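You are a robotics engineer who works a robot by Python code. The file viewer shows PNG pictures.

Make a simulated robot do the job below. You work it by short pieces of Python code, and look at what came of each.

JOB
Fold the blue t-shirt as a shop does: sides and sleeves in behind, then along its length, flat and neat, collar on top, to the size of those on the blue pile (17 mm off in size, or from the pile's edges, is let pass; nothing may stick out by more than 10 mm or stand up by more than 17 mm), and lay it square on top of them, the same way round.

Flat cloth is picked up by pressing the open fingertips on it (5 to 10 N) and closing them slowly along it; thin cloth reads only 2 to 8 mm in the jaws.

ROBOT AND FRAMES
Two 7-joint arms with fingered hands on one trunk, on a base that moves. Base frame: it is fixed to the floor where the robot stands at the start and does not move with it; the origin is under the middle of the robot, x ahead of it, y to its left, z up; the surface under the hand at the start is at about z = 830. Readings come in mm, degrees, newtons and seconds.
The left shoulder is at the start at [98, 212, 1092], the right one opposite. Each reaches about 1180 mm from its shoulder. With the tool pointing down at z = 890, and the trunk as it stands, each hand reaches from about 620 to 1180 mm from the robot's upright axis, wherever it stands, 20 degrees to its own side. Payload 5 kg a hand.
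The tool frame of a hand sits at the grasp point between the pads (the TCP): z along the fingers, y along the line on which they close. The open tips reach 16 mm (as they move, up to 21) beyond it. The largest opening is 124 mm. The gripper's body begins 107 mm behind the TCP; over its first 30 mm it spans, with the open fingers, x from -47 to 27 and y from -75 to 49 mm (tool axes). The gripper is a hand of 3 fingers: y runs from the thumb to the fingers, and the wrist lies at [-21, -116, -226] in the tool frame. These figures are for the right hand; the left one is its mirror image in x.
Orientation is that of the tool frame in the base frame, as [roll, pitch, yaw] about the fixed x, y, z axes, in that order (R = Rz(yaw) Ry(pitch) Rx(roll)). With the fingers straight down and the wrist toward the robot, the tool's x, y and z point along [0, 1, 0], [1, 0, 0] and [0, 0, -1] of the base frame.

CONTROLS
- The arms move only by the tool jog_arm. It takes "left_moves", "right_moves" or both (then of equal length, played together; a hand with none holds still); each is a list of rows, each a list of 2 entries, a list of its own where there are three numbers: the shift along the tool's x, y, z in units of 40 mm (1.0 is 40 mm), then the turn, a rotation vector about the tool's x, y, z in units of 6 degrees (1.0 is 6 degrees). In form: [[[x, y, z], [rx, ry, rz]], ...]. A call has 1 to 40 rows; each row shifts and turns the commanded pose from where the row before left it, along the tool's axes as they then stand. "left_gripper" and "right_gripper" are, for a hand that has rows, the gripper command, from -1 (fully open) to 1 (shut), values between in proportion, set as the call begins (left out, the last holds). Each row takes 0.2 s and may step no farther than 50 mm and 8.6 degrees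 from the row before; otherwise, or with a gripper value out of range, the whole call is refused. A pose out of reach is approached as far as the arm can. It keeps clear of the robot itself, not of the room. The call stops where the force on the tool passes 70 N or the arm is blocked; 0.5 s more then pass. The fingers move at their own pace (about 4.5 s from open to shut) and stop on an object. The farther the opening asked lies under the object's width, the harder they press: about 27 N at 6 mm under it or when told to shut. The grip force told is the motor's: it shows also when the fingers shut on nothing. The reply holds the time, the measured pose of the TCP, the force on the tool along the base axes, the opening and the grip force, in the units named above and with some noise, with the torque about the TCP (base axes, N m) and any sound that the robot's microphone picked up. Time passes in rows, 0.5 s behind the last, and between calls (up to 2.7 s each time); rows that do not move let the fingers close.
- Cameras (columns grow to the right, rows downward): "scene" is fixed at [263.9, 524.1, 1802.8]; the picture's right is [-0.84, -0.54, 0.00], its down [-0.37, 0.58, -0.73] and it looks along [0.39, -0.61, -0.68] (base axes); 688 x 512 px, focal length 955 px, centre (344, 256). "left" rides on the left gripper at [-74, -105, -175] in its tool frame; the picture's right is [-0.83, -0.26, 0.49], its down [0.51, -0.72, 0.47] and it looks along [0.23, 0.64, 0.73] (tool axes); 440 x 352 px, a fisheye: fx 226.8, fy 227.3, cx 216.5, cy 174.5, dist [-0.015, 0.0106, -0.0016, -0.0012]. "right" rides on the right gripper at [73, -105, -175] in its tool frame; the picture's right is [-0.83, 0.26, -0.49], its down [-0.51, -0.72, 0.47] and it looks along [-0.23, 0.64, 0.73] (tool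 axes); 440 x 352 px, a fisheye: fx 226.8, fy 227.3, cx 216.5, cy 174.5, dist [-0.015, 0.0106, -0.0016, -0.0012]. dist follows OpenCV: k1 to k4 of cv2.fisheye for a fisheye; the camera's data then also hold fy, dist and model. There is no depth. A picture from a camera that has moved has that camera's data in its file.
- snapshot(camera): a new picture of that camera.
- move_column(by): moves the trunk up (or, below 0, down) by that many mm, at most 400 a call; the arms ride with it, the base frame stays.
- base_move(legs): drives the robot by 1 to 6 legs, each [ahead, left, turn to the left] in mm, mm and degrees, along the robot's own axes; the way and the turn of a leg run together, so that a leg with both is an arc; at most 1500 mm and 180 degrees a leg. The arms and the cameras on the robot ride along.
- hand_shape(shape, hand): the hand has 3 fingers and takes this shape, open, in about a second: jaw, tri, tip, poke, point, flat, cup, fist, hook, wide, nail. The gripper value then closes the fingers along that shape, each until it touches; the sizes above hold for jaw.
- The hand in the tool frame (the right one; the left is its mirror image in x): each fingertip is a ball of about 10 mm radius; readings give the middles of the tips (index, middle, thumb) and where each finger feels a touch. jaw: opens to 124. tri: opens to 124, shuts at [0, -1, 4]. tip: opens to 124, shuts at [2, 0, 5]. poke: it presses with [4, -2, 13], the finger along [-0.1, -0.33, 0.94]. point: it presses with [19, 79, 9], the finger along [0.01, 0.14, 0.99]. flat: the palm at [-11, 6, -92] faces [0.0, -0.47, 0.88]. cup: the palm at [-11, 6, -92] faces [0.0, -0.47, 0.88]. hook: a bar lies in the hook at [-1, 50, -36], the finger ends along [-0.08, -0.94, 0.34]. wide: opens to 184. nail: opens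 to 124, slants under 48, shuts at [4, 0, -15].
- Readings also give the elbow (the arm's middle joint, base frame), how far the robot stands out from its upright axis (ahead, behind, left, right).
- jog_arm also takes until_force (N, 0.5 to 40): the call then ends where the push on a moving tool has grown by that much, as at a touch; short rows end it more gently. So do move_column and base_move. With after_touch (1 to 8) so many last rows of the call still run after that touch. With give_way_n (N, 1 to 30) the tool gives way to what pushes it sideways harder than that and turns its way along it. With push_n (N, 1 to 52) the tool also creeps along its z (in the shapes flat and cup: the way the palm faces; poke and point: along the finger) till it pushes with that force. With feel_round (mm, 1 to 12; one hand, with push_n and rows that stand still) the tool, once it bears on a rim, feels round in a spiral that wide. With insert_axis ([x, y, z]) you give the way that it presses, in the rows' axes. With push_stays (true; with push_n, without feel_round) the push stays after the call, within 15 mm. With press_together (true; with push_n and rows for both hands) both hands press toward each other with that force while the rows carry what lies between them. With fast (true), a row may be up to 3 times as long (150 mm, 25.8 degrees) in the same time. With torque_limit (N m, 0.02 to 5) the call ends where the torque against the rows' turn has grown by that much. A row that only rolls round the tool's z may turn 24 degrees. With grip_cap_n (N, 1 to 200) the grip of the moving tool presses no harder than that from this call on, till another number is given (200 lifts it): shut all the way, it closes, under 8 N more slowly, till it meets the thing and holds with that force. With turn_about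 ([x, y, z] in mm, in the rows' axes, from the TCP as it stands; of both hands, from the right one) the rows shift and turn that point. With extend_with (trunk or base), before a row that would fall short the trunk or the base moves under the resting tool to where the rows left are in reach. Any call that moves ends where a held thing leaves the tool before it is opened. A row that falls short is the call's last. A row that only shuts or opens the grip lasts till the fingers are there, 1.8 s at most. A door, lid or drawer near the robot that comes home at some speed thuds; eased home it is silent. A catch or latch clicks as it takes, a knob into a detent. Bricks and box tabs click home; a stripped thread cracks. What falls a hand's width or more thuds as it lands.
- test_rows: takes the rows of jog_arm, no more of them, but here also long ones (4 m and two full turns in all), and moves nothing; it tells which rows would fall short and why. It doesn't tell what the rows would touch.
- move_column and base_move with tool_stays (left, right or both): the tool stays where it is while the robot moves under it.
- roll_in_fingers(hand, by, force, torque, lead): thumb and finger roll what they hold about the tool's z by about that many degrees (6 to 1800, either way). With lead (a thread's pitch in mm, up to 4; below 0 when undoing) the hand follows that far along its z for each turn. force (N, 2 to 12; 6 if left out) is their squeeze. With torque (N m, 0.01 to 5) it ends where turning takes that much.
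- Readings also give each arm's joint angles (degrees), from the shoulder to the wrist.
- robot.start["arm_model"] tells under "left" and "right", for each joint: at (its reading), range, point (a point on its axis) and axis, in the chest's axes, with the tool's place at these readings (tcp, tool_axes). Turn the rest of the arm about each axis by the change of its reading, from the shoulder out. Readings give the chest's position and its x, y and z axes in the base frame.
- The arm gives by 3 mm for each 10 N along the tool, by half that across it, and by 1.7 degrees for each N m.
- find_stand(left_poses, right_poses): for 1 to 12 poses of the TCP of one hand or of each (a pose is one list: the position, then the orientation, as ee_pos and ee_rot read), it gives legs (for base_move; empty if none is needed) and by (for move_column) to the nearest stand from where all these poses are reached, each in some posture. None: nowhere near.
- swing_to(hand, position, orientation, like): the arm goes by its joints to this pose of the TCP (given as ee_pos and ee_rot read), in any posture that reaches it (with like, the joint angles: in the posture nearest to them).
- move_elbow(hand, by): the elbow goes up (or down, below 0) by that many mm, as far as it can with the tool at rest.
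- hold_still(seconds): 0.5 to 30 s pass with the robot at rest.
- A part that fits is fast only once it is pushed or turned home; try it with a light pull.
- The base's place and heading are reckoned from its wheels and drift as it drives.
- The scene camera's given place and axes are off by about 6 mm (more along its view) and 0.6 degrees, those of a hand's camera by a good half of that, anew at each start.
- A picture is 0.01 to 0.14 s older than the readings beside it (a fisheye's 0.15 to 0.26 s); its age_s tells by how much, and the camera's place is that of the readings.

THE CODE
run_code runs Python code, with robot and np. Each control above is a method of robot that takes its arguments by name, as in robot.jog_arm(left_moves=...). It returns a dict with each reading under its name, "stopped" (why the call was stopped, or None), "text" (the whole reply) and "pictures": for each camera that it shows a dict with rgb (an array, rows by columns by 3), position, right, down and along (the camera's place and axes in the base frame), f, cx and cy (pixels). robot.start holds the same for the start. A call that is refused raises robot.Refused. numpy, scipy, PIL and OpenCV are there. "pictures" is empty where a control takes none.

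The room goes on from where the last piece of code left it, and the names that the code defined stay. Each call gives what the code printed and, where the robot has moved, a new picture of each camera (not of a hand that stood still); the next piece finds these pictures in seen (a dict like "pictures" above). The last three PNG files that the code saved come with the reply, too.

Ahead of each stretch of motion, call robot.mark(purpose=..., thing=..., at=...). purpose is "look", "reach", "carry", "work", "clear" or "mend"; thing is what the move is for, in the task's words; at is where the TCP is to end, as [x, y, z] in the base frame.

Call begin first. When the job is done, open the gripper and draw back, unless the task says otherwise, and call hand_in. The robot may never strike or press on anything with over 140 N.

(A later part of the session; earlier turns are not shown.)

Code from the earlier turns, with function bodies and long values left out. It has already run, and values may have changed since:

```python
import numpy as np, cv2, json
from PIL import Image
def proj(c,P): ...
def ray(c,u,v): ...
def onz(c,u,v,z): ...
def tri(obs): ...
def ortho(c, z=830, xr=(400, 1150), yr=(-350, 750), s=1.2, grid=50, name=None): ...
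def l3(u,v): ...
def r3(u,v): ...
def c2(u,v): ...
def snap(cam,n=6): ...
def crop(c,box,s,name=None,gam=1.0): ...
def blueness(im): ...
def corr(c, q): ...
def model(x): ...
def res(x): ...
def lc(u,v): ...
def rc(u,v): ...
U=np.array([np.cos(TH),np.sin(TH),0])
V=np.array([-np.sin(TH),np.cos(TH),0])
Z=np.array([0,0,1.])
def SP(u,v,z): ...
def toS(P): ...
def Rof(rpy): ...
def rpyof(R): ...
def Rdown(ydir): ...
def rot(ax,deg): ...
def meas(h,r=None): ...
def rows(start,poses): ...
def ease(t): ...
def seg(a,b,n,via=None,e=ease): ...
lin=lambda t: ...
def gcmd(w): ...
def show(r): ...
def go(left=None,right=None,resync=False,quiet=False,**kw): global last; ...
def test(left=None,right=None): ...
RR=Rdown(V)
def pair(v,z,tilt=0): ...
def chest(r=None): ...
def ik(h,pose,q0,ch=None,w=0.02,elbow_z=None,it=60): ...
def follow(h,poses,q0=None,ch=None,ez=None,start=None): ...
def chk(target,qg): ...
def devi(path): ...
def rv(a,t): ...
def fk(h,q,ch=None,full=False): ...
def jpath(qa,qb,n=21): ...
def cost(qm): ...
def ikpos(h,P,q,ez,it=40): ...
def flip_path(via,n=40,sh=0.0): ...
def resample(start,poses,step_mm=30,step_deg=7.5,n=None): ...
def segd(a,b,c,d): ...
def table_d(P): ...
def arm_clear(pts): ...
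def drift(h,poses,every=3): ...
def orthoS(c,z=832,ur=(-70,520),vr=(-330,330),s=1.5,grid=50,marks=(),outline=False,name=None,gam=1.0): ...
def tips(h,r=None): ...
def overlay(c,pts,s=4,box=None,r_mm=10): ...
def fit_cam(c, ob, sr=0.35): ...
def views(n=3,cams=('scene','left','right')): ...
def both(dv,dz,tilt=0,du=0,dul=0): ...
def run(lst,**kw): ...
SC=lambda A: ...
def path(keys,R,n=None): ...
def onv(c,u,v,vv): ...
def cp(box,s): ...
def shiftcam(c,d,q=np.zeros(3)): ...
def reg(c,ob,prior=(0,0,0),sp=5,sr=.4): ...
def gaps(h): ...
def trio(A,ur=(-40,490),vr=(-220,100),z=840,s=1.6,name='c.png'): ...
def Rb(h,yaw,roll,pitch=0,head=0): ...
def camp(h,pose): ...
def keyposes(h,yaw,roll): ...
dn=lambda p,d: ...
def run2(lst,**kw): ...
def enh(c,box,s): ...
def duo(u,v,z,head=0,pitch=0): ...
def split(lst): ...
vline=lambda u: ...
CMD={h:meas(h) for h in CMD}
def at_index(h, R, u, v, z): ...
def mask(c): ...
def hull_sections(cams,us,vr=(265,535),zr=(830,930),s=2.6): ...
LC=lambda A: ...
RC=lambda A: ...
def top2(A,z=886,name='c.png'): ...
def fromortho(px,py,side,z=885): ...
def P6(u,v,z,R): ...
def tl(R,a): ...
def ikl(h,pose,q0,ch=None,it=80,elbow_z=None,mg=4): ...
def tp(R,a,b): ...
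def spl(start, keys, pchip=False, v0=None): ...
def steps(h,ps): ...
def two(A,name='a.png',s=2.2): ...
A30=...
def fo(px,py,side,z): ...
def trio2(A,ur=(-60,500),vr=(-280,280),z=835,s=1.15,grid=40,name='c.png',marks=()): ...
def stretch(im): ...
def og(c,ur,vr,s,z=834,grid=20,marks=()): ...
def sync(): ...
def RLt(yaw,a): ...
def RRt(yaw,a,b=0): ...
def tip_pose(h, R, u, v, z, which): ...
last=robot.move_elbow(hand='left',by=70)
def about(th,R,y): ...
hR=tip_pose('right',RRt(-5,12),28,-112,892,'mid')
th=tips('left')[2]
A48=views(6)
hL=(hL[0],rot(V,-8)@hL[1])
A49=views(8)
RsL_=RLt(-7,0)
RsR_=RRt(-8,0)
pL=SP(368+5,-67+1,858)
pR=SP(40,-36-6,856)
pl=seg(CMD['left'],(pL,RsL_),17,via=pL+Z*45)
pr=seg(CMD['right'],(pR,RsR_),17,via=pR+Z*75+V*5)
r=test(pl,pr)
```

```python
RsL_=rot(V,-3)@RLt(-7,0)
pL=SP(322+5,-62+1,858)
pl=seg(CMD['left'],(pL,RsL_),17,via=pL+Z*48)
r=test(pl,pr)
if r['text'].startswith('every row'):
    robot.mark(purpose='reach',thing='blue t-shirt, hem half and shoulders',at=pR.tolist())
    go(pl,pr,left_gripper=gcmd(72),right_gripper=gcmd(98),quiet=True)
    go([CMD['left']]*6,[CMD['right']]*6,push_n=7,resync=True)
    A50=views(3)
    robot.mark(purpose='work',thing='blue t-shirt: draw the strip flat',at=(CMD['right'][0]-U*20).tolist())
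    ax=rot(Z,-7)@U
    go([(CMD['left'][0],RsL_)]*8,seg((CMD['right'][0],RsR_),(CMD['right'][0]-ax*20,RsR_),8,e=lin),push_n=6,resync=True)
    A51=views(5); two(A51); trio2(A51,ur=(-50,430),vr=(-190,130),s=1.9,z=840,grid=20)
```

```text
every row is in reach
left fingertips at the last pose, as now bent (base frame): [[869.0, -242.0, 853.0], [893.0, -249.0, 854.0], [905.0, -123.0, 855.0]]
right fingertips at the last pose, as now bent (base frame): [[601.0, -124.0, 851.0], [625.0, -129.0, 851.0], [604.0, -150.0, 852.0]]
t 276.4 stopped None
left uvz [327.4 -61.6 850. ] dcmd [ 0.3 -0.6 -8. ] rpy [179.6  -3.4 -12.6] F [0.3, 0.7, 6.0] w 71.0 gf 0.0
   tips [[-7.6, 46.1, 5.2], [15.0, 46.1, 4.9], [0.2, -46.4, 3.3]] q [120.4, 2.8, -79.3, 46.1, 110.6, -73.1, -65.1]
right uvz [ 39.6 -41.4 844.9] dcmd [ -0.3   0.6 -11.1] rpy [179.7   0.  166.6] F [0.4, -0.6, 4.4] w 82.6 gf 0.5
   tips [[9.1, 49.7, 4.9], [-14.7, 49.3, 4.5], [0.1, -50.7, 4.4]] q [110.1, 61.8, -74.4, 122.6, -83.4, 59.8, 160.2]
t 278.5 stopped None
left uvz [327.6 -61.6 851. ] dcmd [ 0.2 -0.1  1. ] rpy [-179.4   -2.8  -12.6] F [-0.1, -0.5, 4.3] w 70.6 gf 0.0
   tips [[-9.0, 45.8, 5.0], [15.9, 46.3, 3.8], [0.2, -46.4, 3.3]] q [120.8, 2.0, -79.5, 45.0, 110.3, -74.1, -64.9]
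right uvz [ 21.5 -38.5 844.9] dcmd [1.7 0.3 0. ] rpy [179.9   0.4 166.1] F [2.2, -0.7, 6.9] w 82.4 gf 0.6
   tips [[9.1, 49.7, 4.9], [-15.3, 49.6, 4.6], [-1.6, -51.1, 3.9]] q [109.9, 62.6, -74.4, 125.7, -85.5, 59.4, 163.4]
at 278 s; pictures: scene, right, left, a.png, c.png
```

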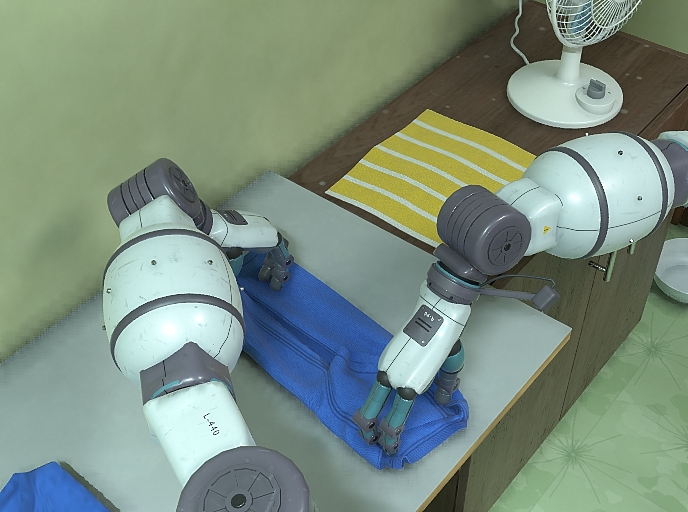

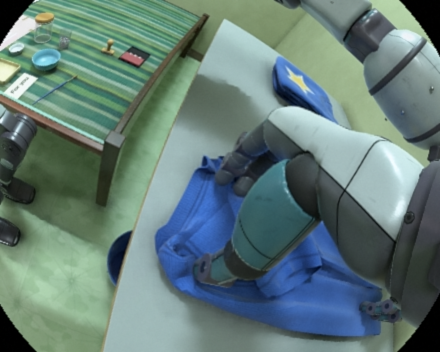

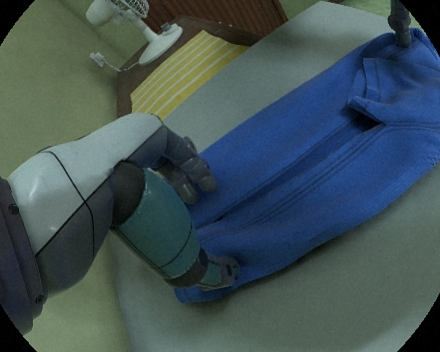

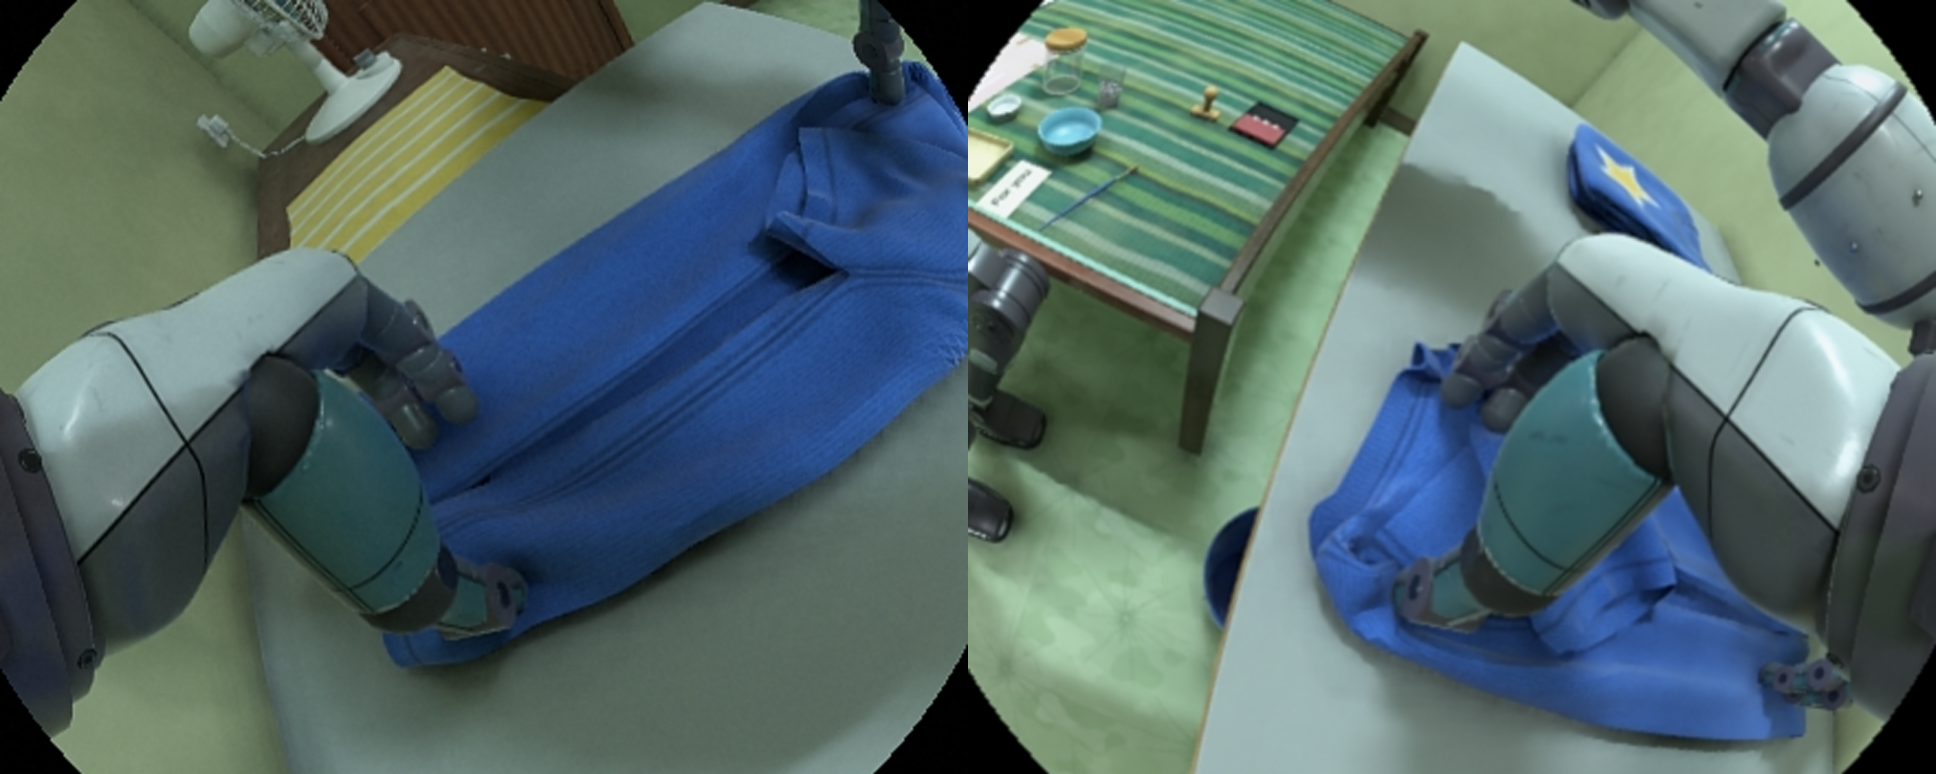

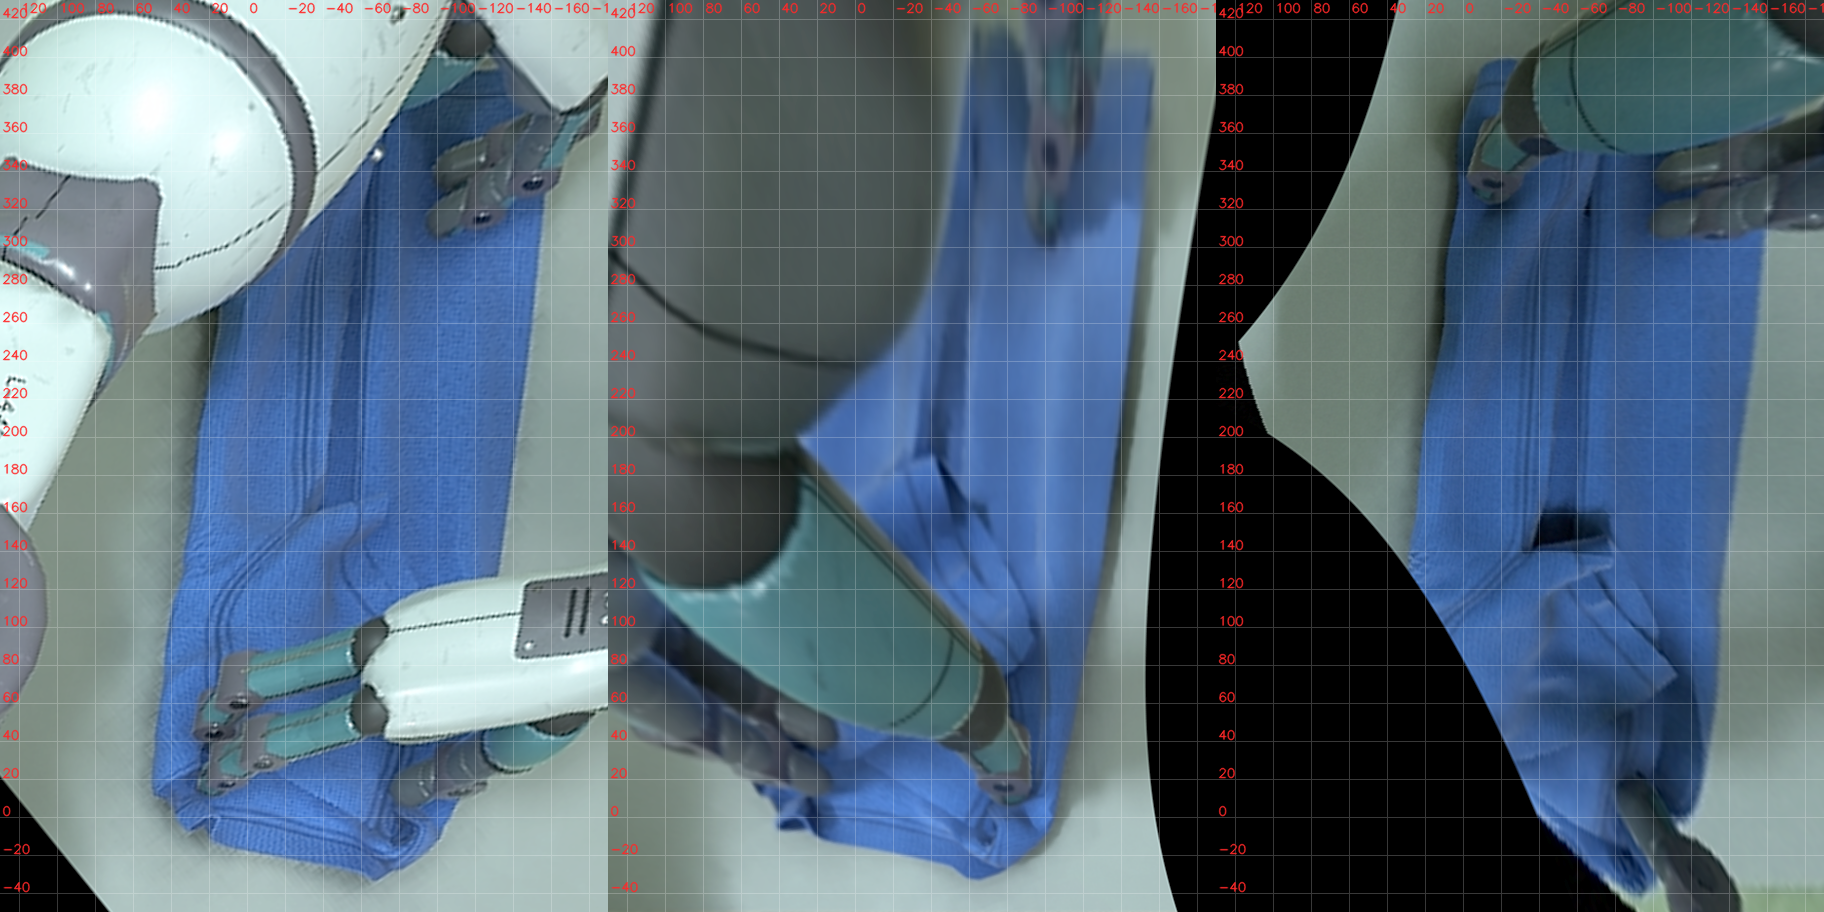

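```python
go([(CMD['left'][0],RsL_)]*5,seg((CMD['right'][0],RsR_),(CMD['right'][0]-ax*10,RsR_),5,e=lin),push_n=6,resync=True)
A52=views(3)
# plan the way to the hem
ch=chest(); CH=ch
hd=-7
def Rh(h,yaw,roll,pitch=0): return Rb(h,yaw,roll,pitch,hd)
print('roll check: right body leans', (-Rh('right',0,10)[:,2]@V).round(2), ' left', (-Rh('left',0,10)[:,2]@V).round(2), 'pitch tips', (Rh('right',0,0,10)[:,2]@U).round(2))
for yaw,roll in [(0,16),(10,10),(12,9),(20,5)]:
    a=camp('left',(SP(372,-28,850),Rh('left',yaw,roll))); b=camp('right',(SP(360,-132,850),Rh('right',yaw,roll))); print(yaw,roll,(a-b)@V)
for h,v,q0 in (('left',-28,[120,10,-80,70,90,-60,0]),('right',-132,[125,35,-80,75,-90,70,-130])):
    for u,z,p in [(370,850,0),(330,950,0),(200,1020,-5),(20,870,-10),(20,870,20),(20,870,35)]:
        q,e,pts=ikl(h,(SP(u,v+(370-u)*.12,z),Rh(h,10,10,p)),q0,ch,elbow_z=1080); print(h,u,z,p,q.round(0),'err %.0f'%e,pts[3].round(0))
```

```text
t 280.0 stopped None
left uvz [327.  -61.3 851.2] dcmd [-0.6  0.4  0.2] rpy [-179.5   -2.8  -12.6] F [0.2, -0.4, 5.9] w 71.2 gf 0.0
   tips [[-8.7, 45.7, 4.7], [16.4, 46.1, 5.2], [0.2, -46.4, 3.3]] q [120.8, 2.2, -79.4, 45.2, 110.3, -74.0, -64.8]
right uvz [ 10.7 -37.3 844.9] dcmd [-0.8  0.   0. ] rpy [179.9   0.1 166.4] F [3.4, -0.6, 6.7] w 82.4 gf 0.3
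   tips [[9.1, 49.7, 4.9], [-15.3, 49.6, 4.6], [-1.6, -51.1, 3.9]] q [109.6, 63.0, -74.3, 127.0, -85.6, 59.3, 164.1]
roll check: right body leans -0.17  left 0.17 pitch tips 0.17
0 16 59.501779105166314
10 10 58.11779947842713
12 9 59.55858308120699
20 5 67.19813301847421
left 370 850 0 [124.  13. -91.  68.  74. -53.  41.] err 0 [ 571.  286. 1080.]
left 330 950 0 [123.  16. -76.  77.  69. -67.  42.] err 0 [ 566.  310. 1080.]
left 200 1020 -5 [123.  22. -67.  96.  71. -84.  52.] err 0 [ 553.  359. 1080.]
left 20 870 -10 [124.  34. -86. 125.  68. -74.  75.] err 0 [ 511.  453. 1080.]
left 20 870 20 [125.  37. -97. 139.  26. -73.  92.] err 0 [ 499.  473. 1080.]
left 20 870 35 [ 126.   35. -107.  140.    4.  -76.  100.] err 21 [ 507.  461. 1080.]
right 370 850 0 [ 124.   50.  -90.   87. -111.   55. -130.] err 0 [ 435. -552. 1080.]
right 330 950 0 [ 122.   52.  -76.   94. -112.   69. -131.] err 0 [ 421. -565. 1080.]
right 200 1020 -5 [ 120.   56.  -63.  110. -106.   85. -123.] err 0 [ 390. -591. 1080.]
right 20 870 -10 [ 121.   68.  -83.  137. -112.   75. -102.] err 0 [ 306. -643. 1080.]
right 20 870 20 [ 126.   68.  -96.  140. -144.   68.  -95.] err 94 [ 307. -643. 1087.]
right 20 870 35 [  50.   49.  -17.  140. -160.   71. -133.] err 137 [ 210. -564.  787.]
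at 281 s; pictures: scene, right
```

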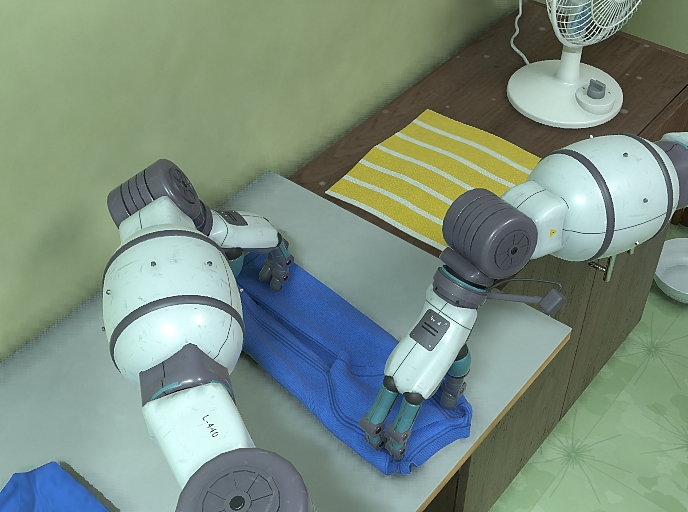

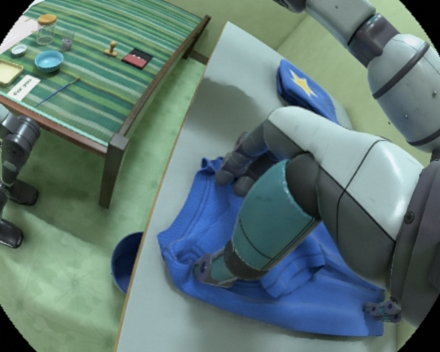

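```python
def PP(u,v,z,R): return list(SP(u,v,z))+list(rpyof(R))
def ask(name,lp,rp):
    r=robot.find_stand(left_poses=lp,right_poses=rp); print(name,'|',r['text'].replace('\n',' ')[:200])
m5L=[PP(378,-28,850,Rh('left',10,10)),PP(200,-5,1000,Rh('left',10,10,10)),PP(10,18,870,Rh('left',10,10,20))]
m5R=[PP(366,-132,845,Rh('right',10,10)),PP(188,-110,1000,Rh('right',10,10,10)),PP(-2,-86,865,Rh('right',10,10,20))]
ask('M5',m5L,m5R)
for p in (45,60,75):
    gL=[PP(-80,20,835,Rb('left',0,17,p,0))]; gR=[PP(-80,-90,830,Rb('right',0,17,p,0))]
    ask('grip %d'%p,gL,gR)
for p in (-15,-30,-45):
    lL=[PP(300,450,900,Rb('left',0,17,p,-3))]; lR=[PP(294,340,895,Rb('right',0,17,p,-3))]
    ask('lay %d'%p,lL,lR)
# bed and bin from the pictures
Rc=shiftcam(A52['right'],(0,6,3))
Image.fromarray(np.hstack([crop(A52['right'],(0,0,220,352),2.6,gam=.8),crop(A30['left'],(200,0,440,352),2.6,gam=.8)])).save('a.png')
```

```text
M5 | legs: [[75.0, -75.0, 0.0]] by: 200.0
grip 45 | legs: [] by: 200.0
grip 60 | legs: [] by: 100.0
grip 75 | legs: [] by: 100.0
lay -15 | legs: [[75.0, 0.0, 0.0]] by: -100.0
lay -30 | legs: [[150.0, 0.0, 0.0]] by: -100.0
lay -45 | legs: [[225.0, -75.0, 0.0]] by: -100.0
at 281 s; pictures: scene, a.png
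```

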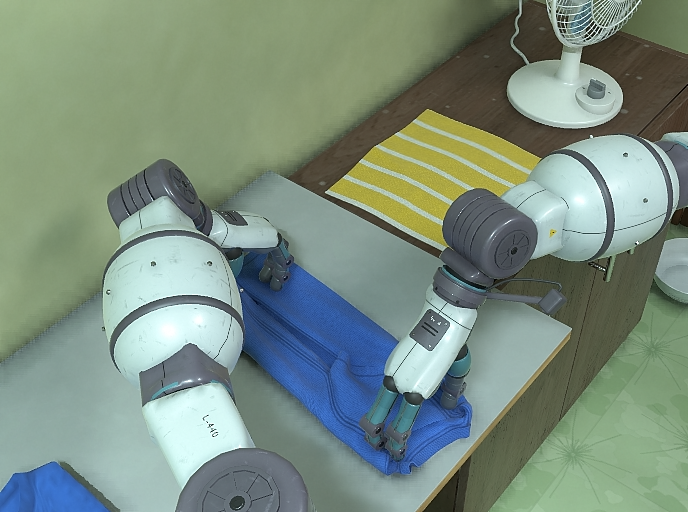

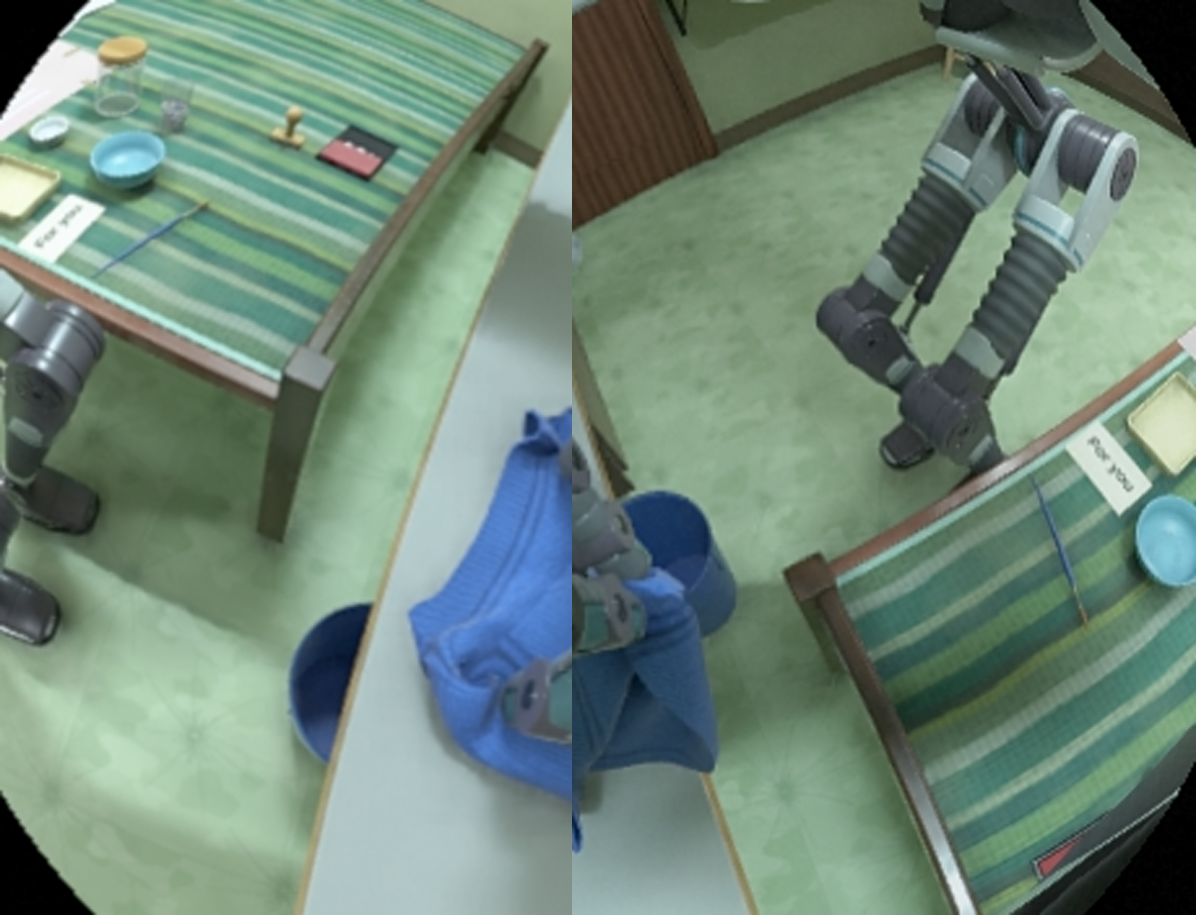

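```python
Lc=A30['left']; Rc=A52['right']
print('post',tri([(Rc,310/2.6,368/2.6),(Lc,200+(812-572)/2.6,578/2.6)]))
print('brush end',tri([(Rc,95/2.6,275/2.6),(Lc,200+(1033-572)/2.6,478/2.6)]))
print('post foot',onz(Rc,270/2.6,538/2.6,0))
print('bin rim',onz(Rc,291/2.6,690/2.6,260),onz(Lc,200+(715-572)/2.6,560/2.6,260))
print('feet',onz(Rc,98/2.6,510/2.6,20),onz(Rc,60/2.6,620/2.6,20))
print('knee',tri([(Rc,60/2.6,370/2.6),(Lc,200+(950-572)/2.6,420/2.6)]))
for k in ('stands out','chest position','trunk travel left (down, up)','robot x, y, heading'): print(k,last.get(k))
# trunk heights: which is needed for the near end of the length fold?
def tr(left,right):
    r=robot.test_rows(left_moves=rows(CMD['left'],left),right_moves=None) if right is None else (robot.test_rows(right_moves=rows(CMD['right'],right)) if left is None else robot.test_rows(left_moves=rows(CMD['left'],left),right_moves=rows(CMD['right'],right)))
    print(r['text'].split('\n')[0][:420])
for p in (0,20):
    ask('near %d'%p,[PP(10,18,870,Rh('left',10,10,p))],[PP(-2,-86,865,Rh('right',10,10,p))])
ask('far',m5L[:1],m5R[:1])
```

```text
post (array([436.3, 202.1, 469.1]), [1.4, 1.4])
brush end (array([ 96.7, 256. , 423.5]), [1.0, 1.0])
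post foot [435.7 172.6   0. ]
bin rim [ 522.  -113.7  260. ] [545.2  -1.  260. ]
feet [119.1 102.   20. ] [ 124.  -100.3   20. ]
knee (array([136. , 107.9, 426.5]), [3.3, 3.3])
stands out [990.0, 300.0, 280.0, 700.0]
chest position [80.7, 0.2, 1103.5]
trunk travel left (down, up) [-281.0, 283.0]
robot x, y, heading [-1.1, -2.1, -0.1]
near 0 | legs: [] by: 100.0
near 20 | legs: [[-75.0, 0.0, 0.0]] by: 0.0
far | legs: [[75.0, 0.0, 0.0]] by: 0.0
at 281 s; pictures: scene
```

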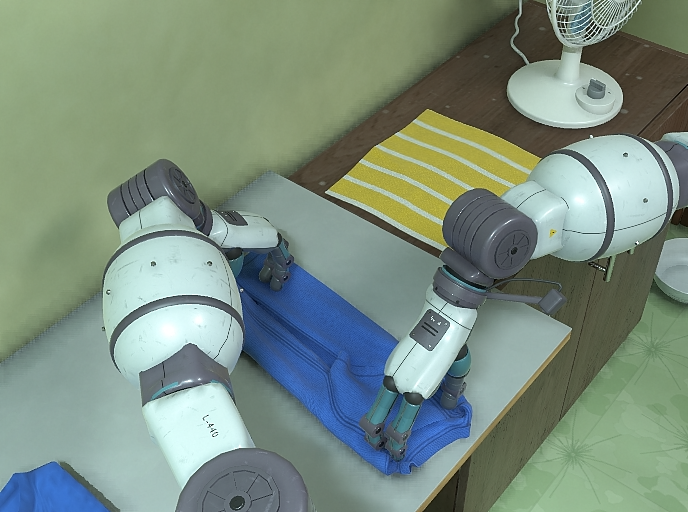

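```python
sync(); ch=chest(); CH=ch
hL=(SP(345,15,950),Rh('left',14,12)); uR=(SP(70,-130,1000),rot(Z,-12)@tp(RR,12,0))
pl=spl(CMD['left'],[(4,(CMD['left'][0]+Z*35,rot(Z,6)@CMD['left'][1])),(16,hL)])
pr=spl(CMD['right'],[(4,(CMD['right'][0]+Z*40,CMD['right'][1])),(16,uR)])
print(steps('left',pl),steps('right',pr)); drift('left',pl,5); drift('right',pr,5)
q=np.array(last['right_joint angles'])
for ps in pr: q,e,pts=ik('right',ps,q,ch,it=15)
wR=(SP(320,-175,980),Rh('right',14,12))
qb,e,pts=ikl('right',wR,[122,52,-76,94,-112,69,-131],ch,elbow_z=1090); print(qb.round(0),e,pts[3])
pa=jpath(q,qb,13); cl=camp('left',hL)
for P,R,pts,axs in pa: print(toS(P).round(0),'cam',toS(camp('right',(P,R))).round(0),'elbow',pts[3].round(0),'cam-cam %.0f'%np.linalg.norm(camp('right',(P,R))-cl))
print(devi(pa)); r=test(pl,pr)
```

```text
(12.2, 8.1) (17.6, 1.5)
left 0 [121.   2. -79.  45. 110. -74. -64.] err 0 elbow [ 575.  195. 1058.] clear 228
left 5 [124.   7. -81.  55. 107. -67. -43.] err 0 elbow [ 576.  239. 1086.] clear 256
left 10 [130.  17. -88.  69.  96. -55.   5.] err 0 elbow [ 564.  315. 1125.] clear 295
left 15 [134.  20. -93.  74.  88. -54.  35.] err 0 elbow [ 555.  339. 1152.] clear 322
right 0 [110.  63. -74. 127. -85.  60. 164.] err 0 elbow [ 339. -622. 1033.] clear 227
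right 5 [114.  64. -70. 126. -79.  63. 164.] err 0 elbow [ 334. -627. 1056.] clear 272
right 10 [115.  70. -65. 121. -68.  63. 155.] err 0 elbow [ 293. -649. 1070.] clear 314
right 15 [114.  72. -63. 117. -62.  62. 149.] err 0 elbow [ 272. -658. 1073.] clear 332
[ 124.   56.  -74.   93. -104.   67. -140.] 1.4459489905467256e-05 [ 390.7 -590.8 1090. ]
[  70. -130. 1000.] cam [ -30. -251. 1149.] elbow [ 272. -658. 1073.] cam-cam 378
[ 113. -144.  992.] cam [  -2. -278. 1119.] elbow [ 282. -654. 1073.] cam-cam 379
[ 156. -154.  992.] cam [  41. -303. 1099.] elbow [ 293. -649. 1073.] cam-cam 377
[ 197. -158.  999.] cam [  93. -323. 1095.] elbow [ 303. -644. 1074.] cam-cam 372
[ 231. -156. 1010.] cam [ 148. -332. 1106.] elbow [ 313. -639. 1075.] cam-cam 363
[ 258. -150. 1022.] cam [ 197. -328. 1129.] elbow [ 324. -634. 1076.] cam-cam 349
[ 277. -141. 1031.] cam [ 235. -311. 1159.] elbow [ 334. -628. 1077.] cam-cam 331
[ 288. -132. 1034.] cam [ 259. -282. 1188.] elbow [ 344. -623. 1078.] cam-cam 306
[ 293. -126. 1031.] cam [ 268. -245. 1210.] elbow [ 353. -617. 1080.] cam-cam 277
[ 297. -127. 1021.] cam [ 263. -208. 1219.] elbow [ 363. -611. 1082.] cam-cam 243
[ 301. -135. 1007.] cam [ 249. -176. 1213.] elbow [ 372. -604. 1085.] cam-cam 210
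[ 308. -151.  992.] cam [ 230. -157. 1194.] elbow [ 382. -598. 1087.] cam-cam 185
[ 320. -175.  980.] cam [ 212. -153. 1166.] elbow [ 391. -591. 1090.] cam-cam 176
64.31683800147232
every row is in reach
left fingertips at the last pose, as now bent (base frame): [[954.0, -140.0, 945.0], [964.0, -120.0, 939.0], [875.0, -90.0, 944.0]]
right fingertips at the last pose, as now bent (base frame): [[636.0, -177.0, 1002.0], [659.0, -186.0, 1002.0], [615.0, -275.0, 983.0]]
at 281 s; pictures: scene
```

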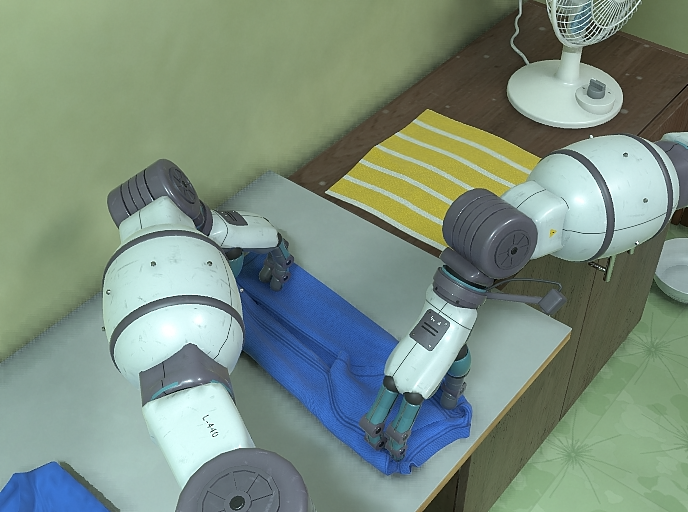

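```python
robot.mark(purpose='reach',thing='blue t-shirt, hem',at=hL[0].tolist())
go(pl,pr,quiet=True)
robot.mark(purpose='reach',thing='blue t-shirt, hem',at=wR[0].tolist())
last=robot.swing_to(hand='right',position=wR[0].tolist(),orientation=rpyof(wR[1]).tolist(),like=qb.tolist()); CMD['right']=wR; show(last)
A53=views(8); two(A53); trio2(A53,ur=(-60,430),vr=(-190,110),s=2.0,z=840,grid=20)
Image.fromarray(enh(A53['scene'],(180,230,490,490),3.8)).save('b.png')
```

```text
t 289.7 stopped None
left uvz [327.6 -60.3 886. ] dcmd [ 0.1 -0.1 -0.5] rpy [-179.5   -2.8   -5.5] F [0.0, 0.3, -0.3] w 71.0 gf 0.1
   tips [[-9.0, 46.2, 4.5], [14.9, 45.5, 5.1], [0.2, -46.4, 3.3]] q [122.7, 4.5, -79.1, 50.3, 108.0, -71.4, -54.6]
right uvz [ 319.8 -174.4  980.1] dcmd [-0.1  0.6  0.1] rpy [179.8 -12.1  91.4] F [-0.2, 0.0, -0.6] w 101.1 gf 0.0
   tips [[8.6, 58.4, 5.3], [-15.0, 59.5, 4.6], [-0.2, -60.2, 3.6]] q [122.2, 56.3, -72.3, 93.0, -104.2, 68.0, -140.3]
at 290 s; pictures: scene, right, left, a.png, c.png, b.png
```

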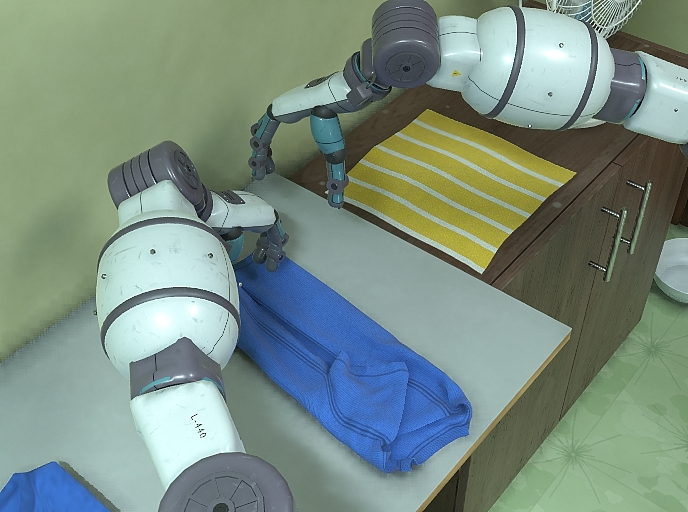

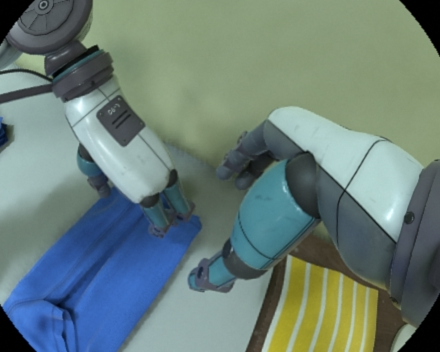

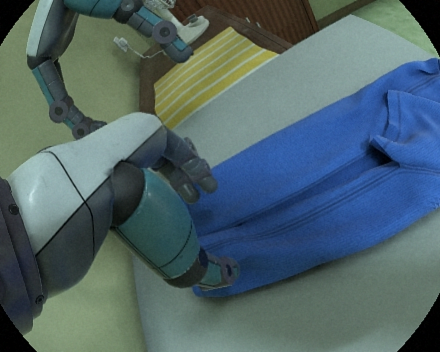

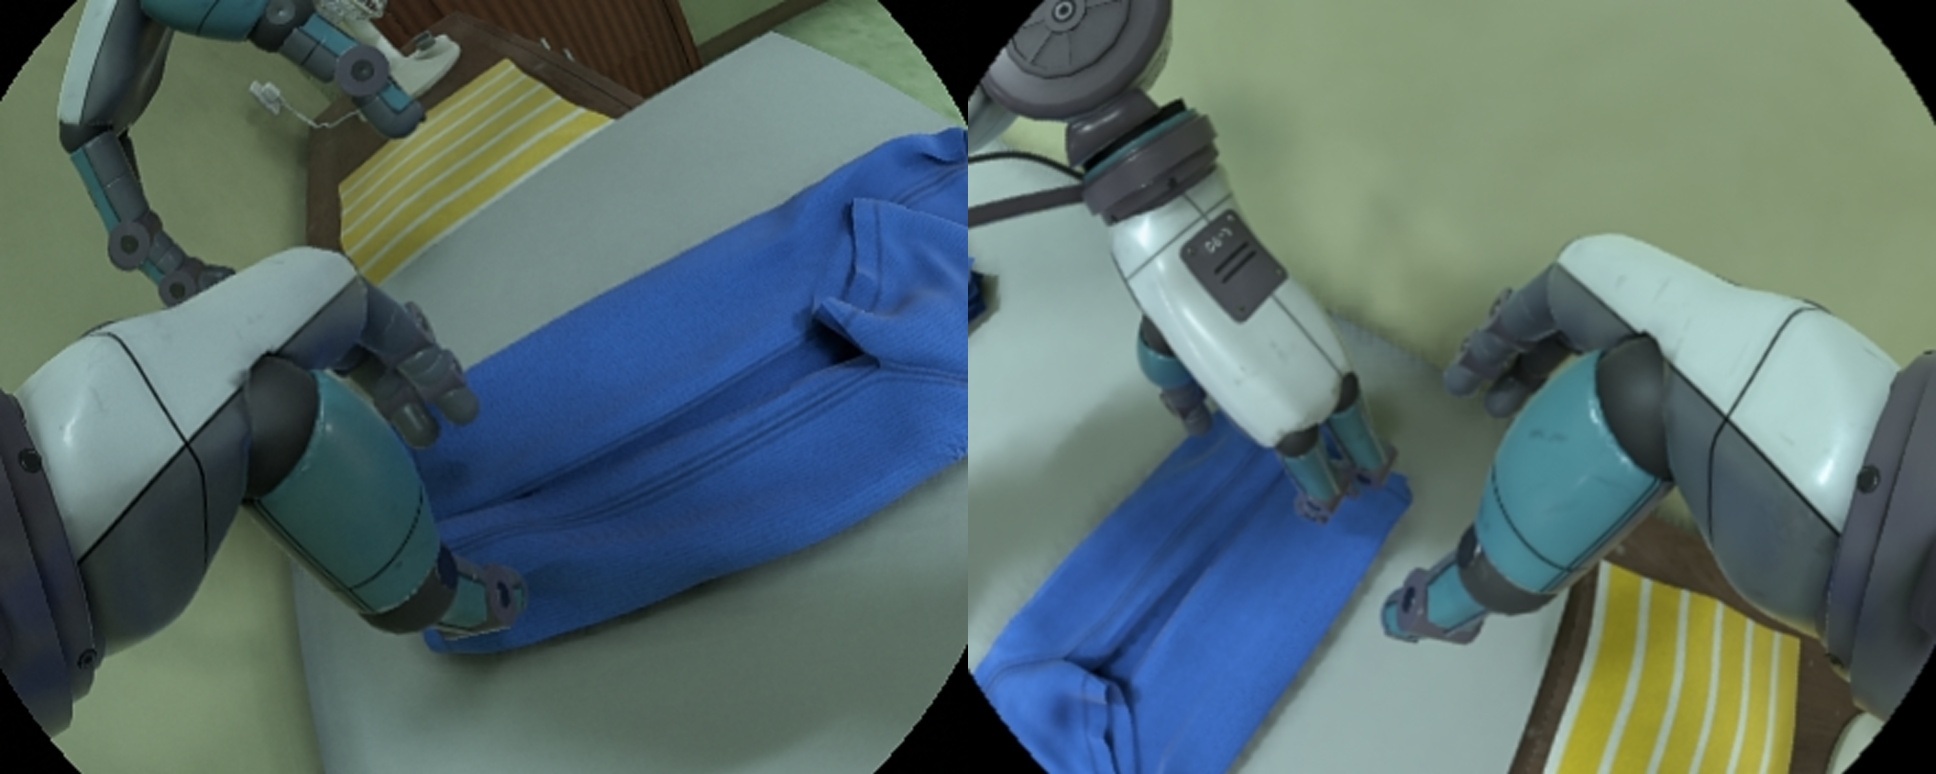

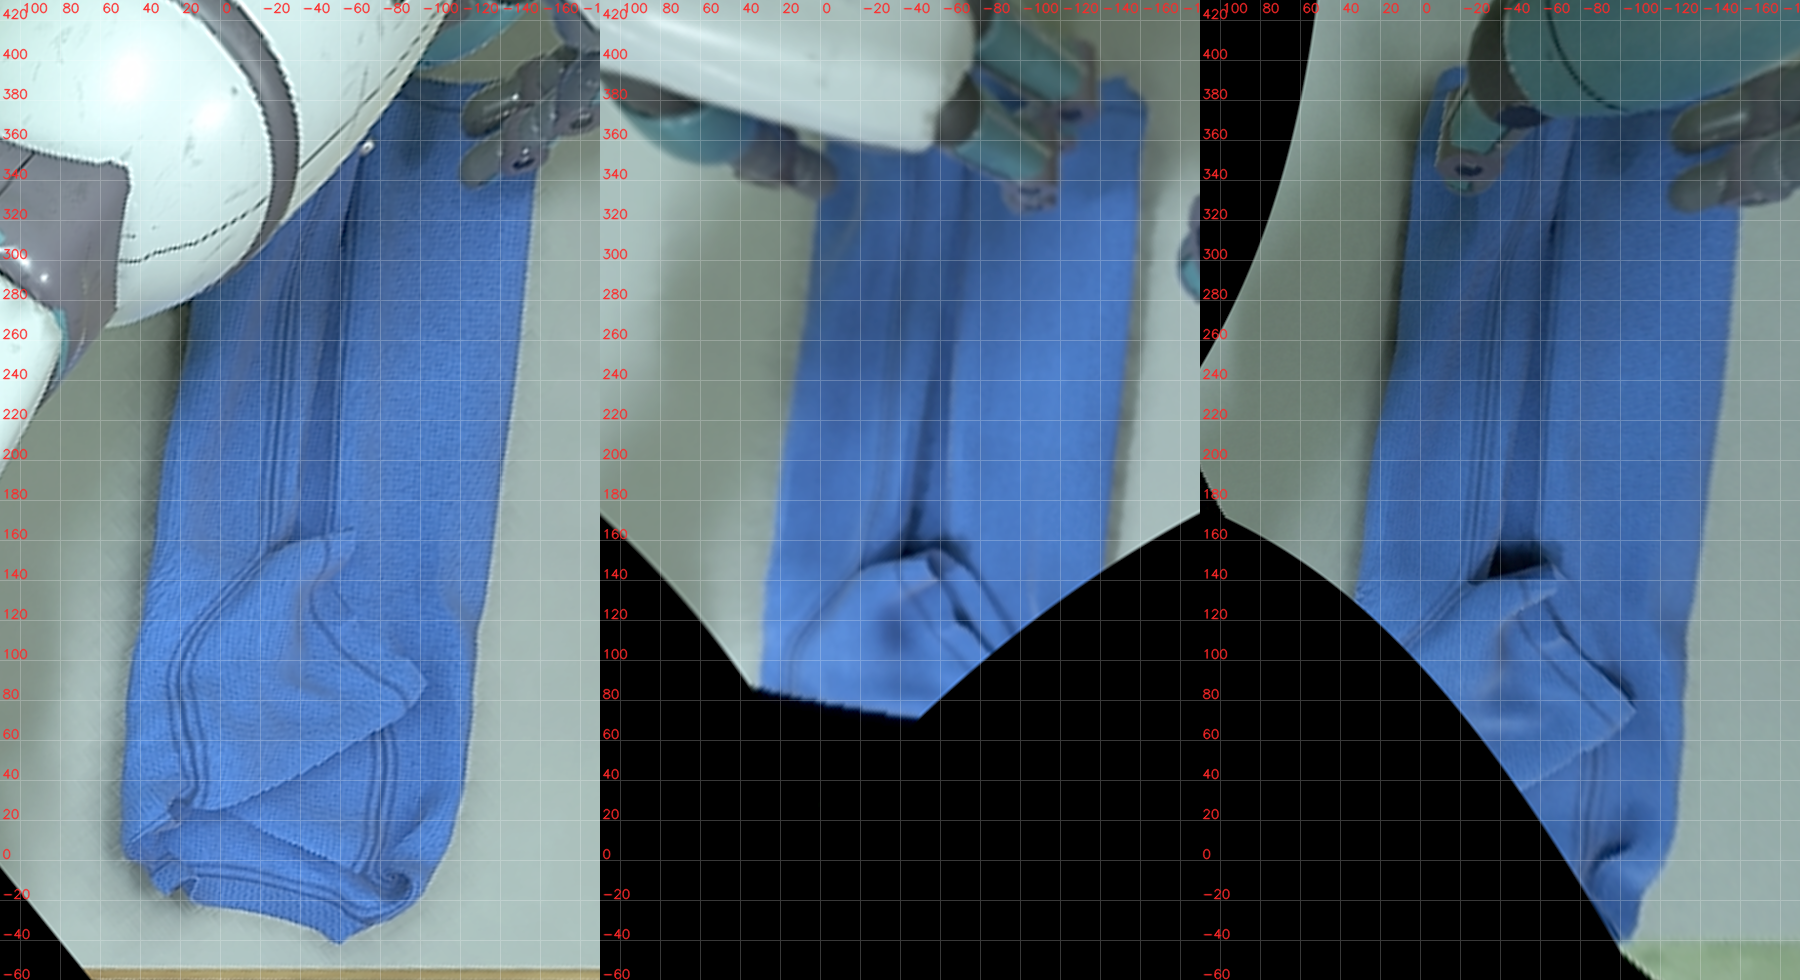

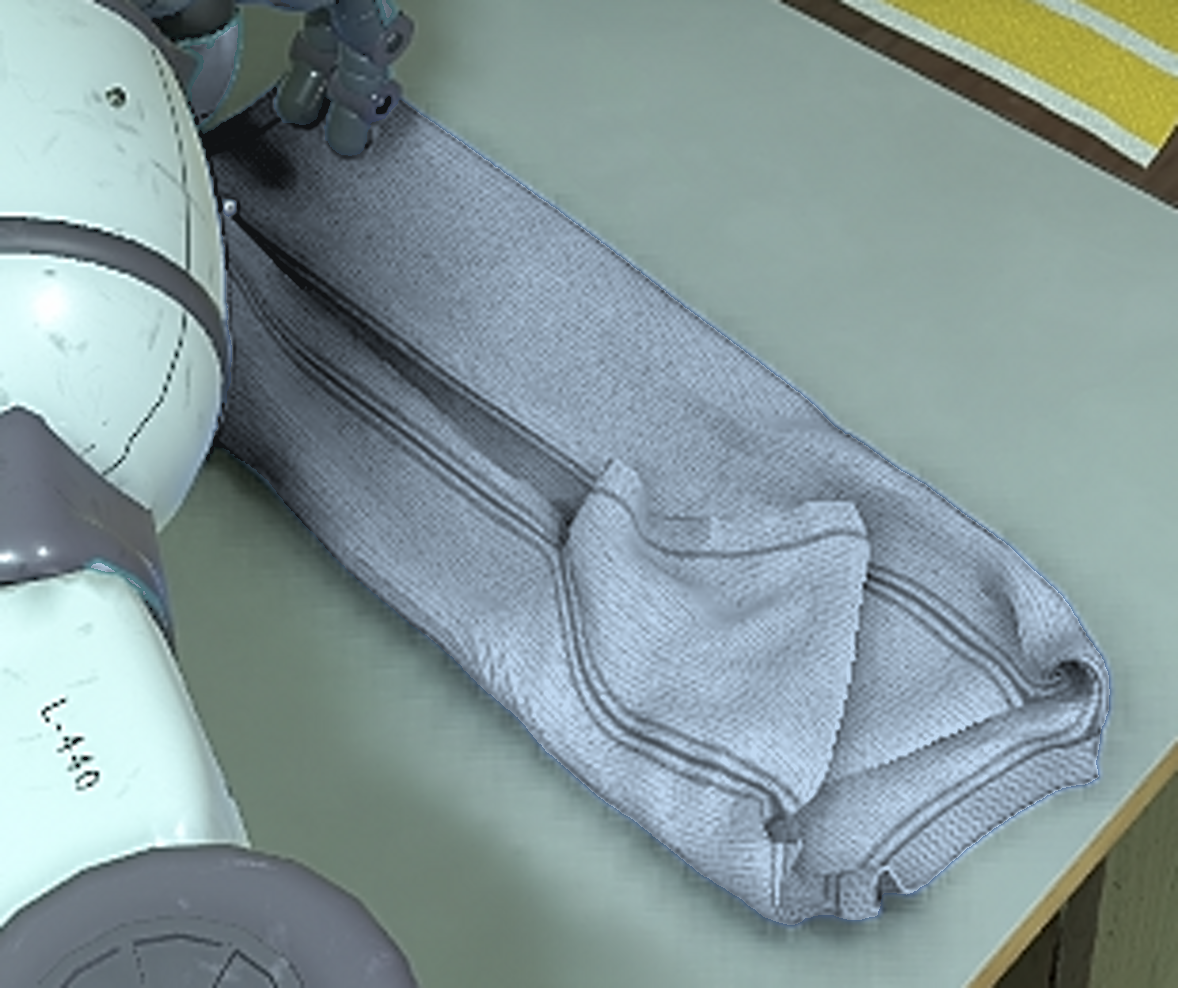

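```python
sync()
def go(left=None,right=None,resync=False,quiet=False,**kw):
    global last
    a={}
    if left is not None: a['left_moves']=rows(CMD['left'],left)
    if right is not None: a['right_moves']=rows(CMD['right'],right)
    r=robot.jog_arm(**a,**kw); last=r
    for h,ps in (('left',left),('right',right)):
        if ps is not None: CMD[h]=ps[-1]
    if not quiet or r['stopped']: show(r)
    if r['stopped'] or resync:
        for h,ps in (('left',left),('right',right)):
            if ps is not None: CMD[h]=meas(h)
    if r['stopped'] and 'until_force' not in kw: raise RuntimeError('stopped: '+str(r['stopped']))
    return r
hd=-5
for yaw,roll in [(12,12),(14,13),(16,13),(18,12)]:
    a=camp('left',(SP(375,-35,850),Rh('left',yaw,roll))); b=camp('right',(SP(367,-128,850),Rh('right',yaw,roll))); print(yaw,roll,round((a-b)@V))
RhL,RhR=Rh('left',16,13),Rh('right',16,13)
hL=(SP(378,-24,905),RhL); hR=(SP(366,-142,900),RhR)
pl=spl(CMD['left'],[(9,(SP(350,-20,925),Rb('left',50,7,0,hd))),(18,hL)])
pr=seg(CMD['right'],hR,18,via=SP(350,-175,960))
print(steps('left',pl),steps('right',pr),[round(np.linalg.norm(camp('left',a)-camp('right',b))) for a,b in zip(pl,pr)]); drift('left',pl,5); drift('right',pr,6)
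r=test(pl,pr)
if r['text'].startswith('every row'):
    robot.mark(purpose='reach',thing='blue t-shirt, hem',at=hR[0].tolist())
    go(pl,pr,left_gripper=gcmd(42),right_gripper=gcmd(42))
    A54=views(8); two(A54); trio2(A54,ur=(250,440),vr=(-185,25),s=3.0,z=836,grid=20)
```

```text
12 12 67
14 13 81
16 13 89
18 12 90
(9.1, 5.9) (7.4, 0.3) [225, 223, 220, 217, 212, 208, 202, 196, 189, 180, 171, 161, 150, 140, 131, 123, 118, 115]
left 0 [123.   5. -79.  51. 108. -71. -54.] err 0 elbow [ 577.  216. 1073.] clear 243
left 5 [125.   9. -81.  54. 106. -67. -35.] err 0 elbow [ 576.  248. 1089.] clear 259
left 10 [127.  13. -86.  60.  99. -58.  -1.] err 0 elbow [ 572.  283. 1108.] clear 278
left 15 [129.  13. -92.  65.  89. -52.  28.] err 0 elbow [ 570.  288. 1120.] clear 290
left 17 [130.  13. -93.  65.  88. -51.  32.] err 0 elbow [ 571.  287. 1121.] clear 290
right 0 [ 122.   56.  -72.   93. -104.   68. -141.] err 0 elbow [ 393. -590. 1084.] clear 312
right 6 [ 121.   54.  -73.   89. -104.   66. -143.] err 0 elbow [ 404. -581. 1076.] clear 299
right 12 [ 119.   52.  -73.   86. -104.   63. -146.] err 0 elbow [ 418. -568. 1062.] clear 275
right 17 [ 117.   50.  -74.   85. -104.   61. -147.] err 0 elbow [ 427. -558. 1052.] clear 256
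every row is in reach
left fingertips at the last pose, as now bent (base frame): [[983.0, -182.0, 902.0], [993.0, -161.0, 897.0], [903.0, -132.0, 902.0]]
right fingertips at the last pose, as now bent (base frame): [[978.0, -254.0, 896.0], [981.0, -277.0, 891.0], [862.0, -274.0, 896.0]]
t 293.7 stopped None
left uvz [378.7 -24.  904.9] dcmd [ 0.7 -0.  -0.1] rpy [-179.9   12.6   63.3] F [0.0, 0.3, -0.3] w 41.9 gf 0.0
   tips [[-7.6, 30.9, 4.8], [15.7, 30.7, 5.0], [-0.1, -32.9, 3.4]] q [129.5, 13.1, -92.8, 64.7, 87.2, -51.5, 31.4]
right uvz [ 366.  -143.   899.1] dcmd [-0.  -1.  -0.9] rpy [180.  -12.9  95.2] F [-0.2, 0.3, -0.6] w 41.6 gf 0.0
   tips [[8.5, 30.7, 5.8], [-15.1, 29.9, 4.7], [-0.4, -31.0, 4.5]] q [116.7, 50.4, -73.3, 84.8, -104.9, 60.9, -146.4]
at 294 s; pictures: scene, right, left, a.png, c.png
```

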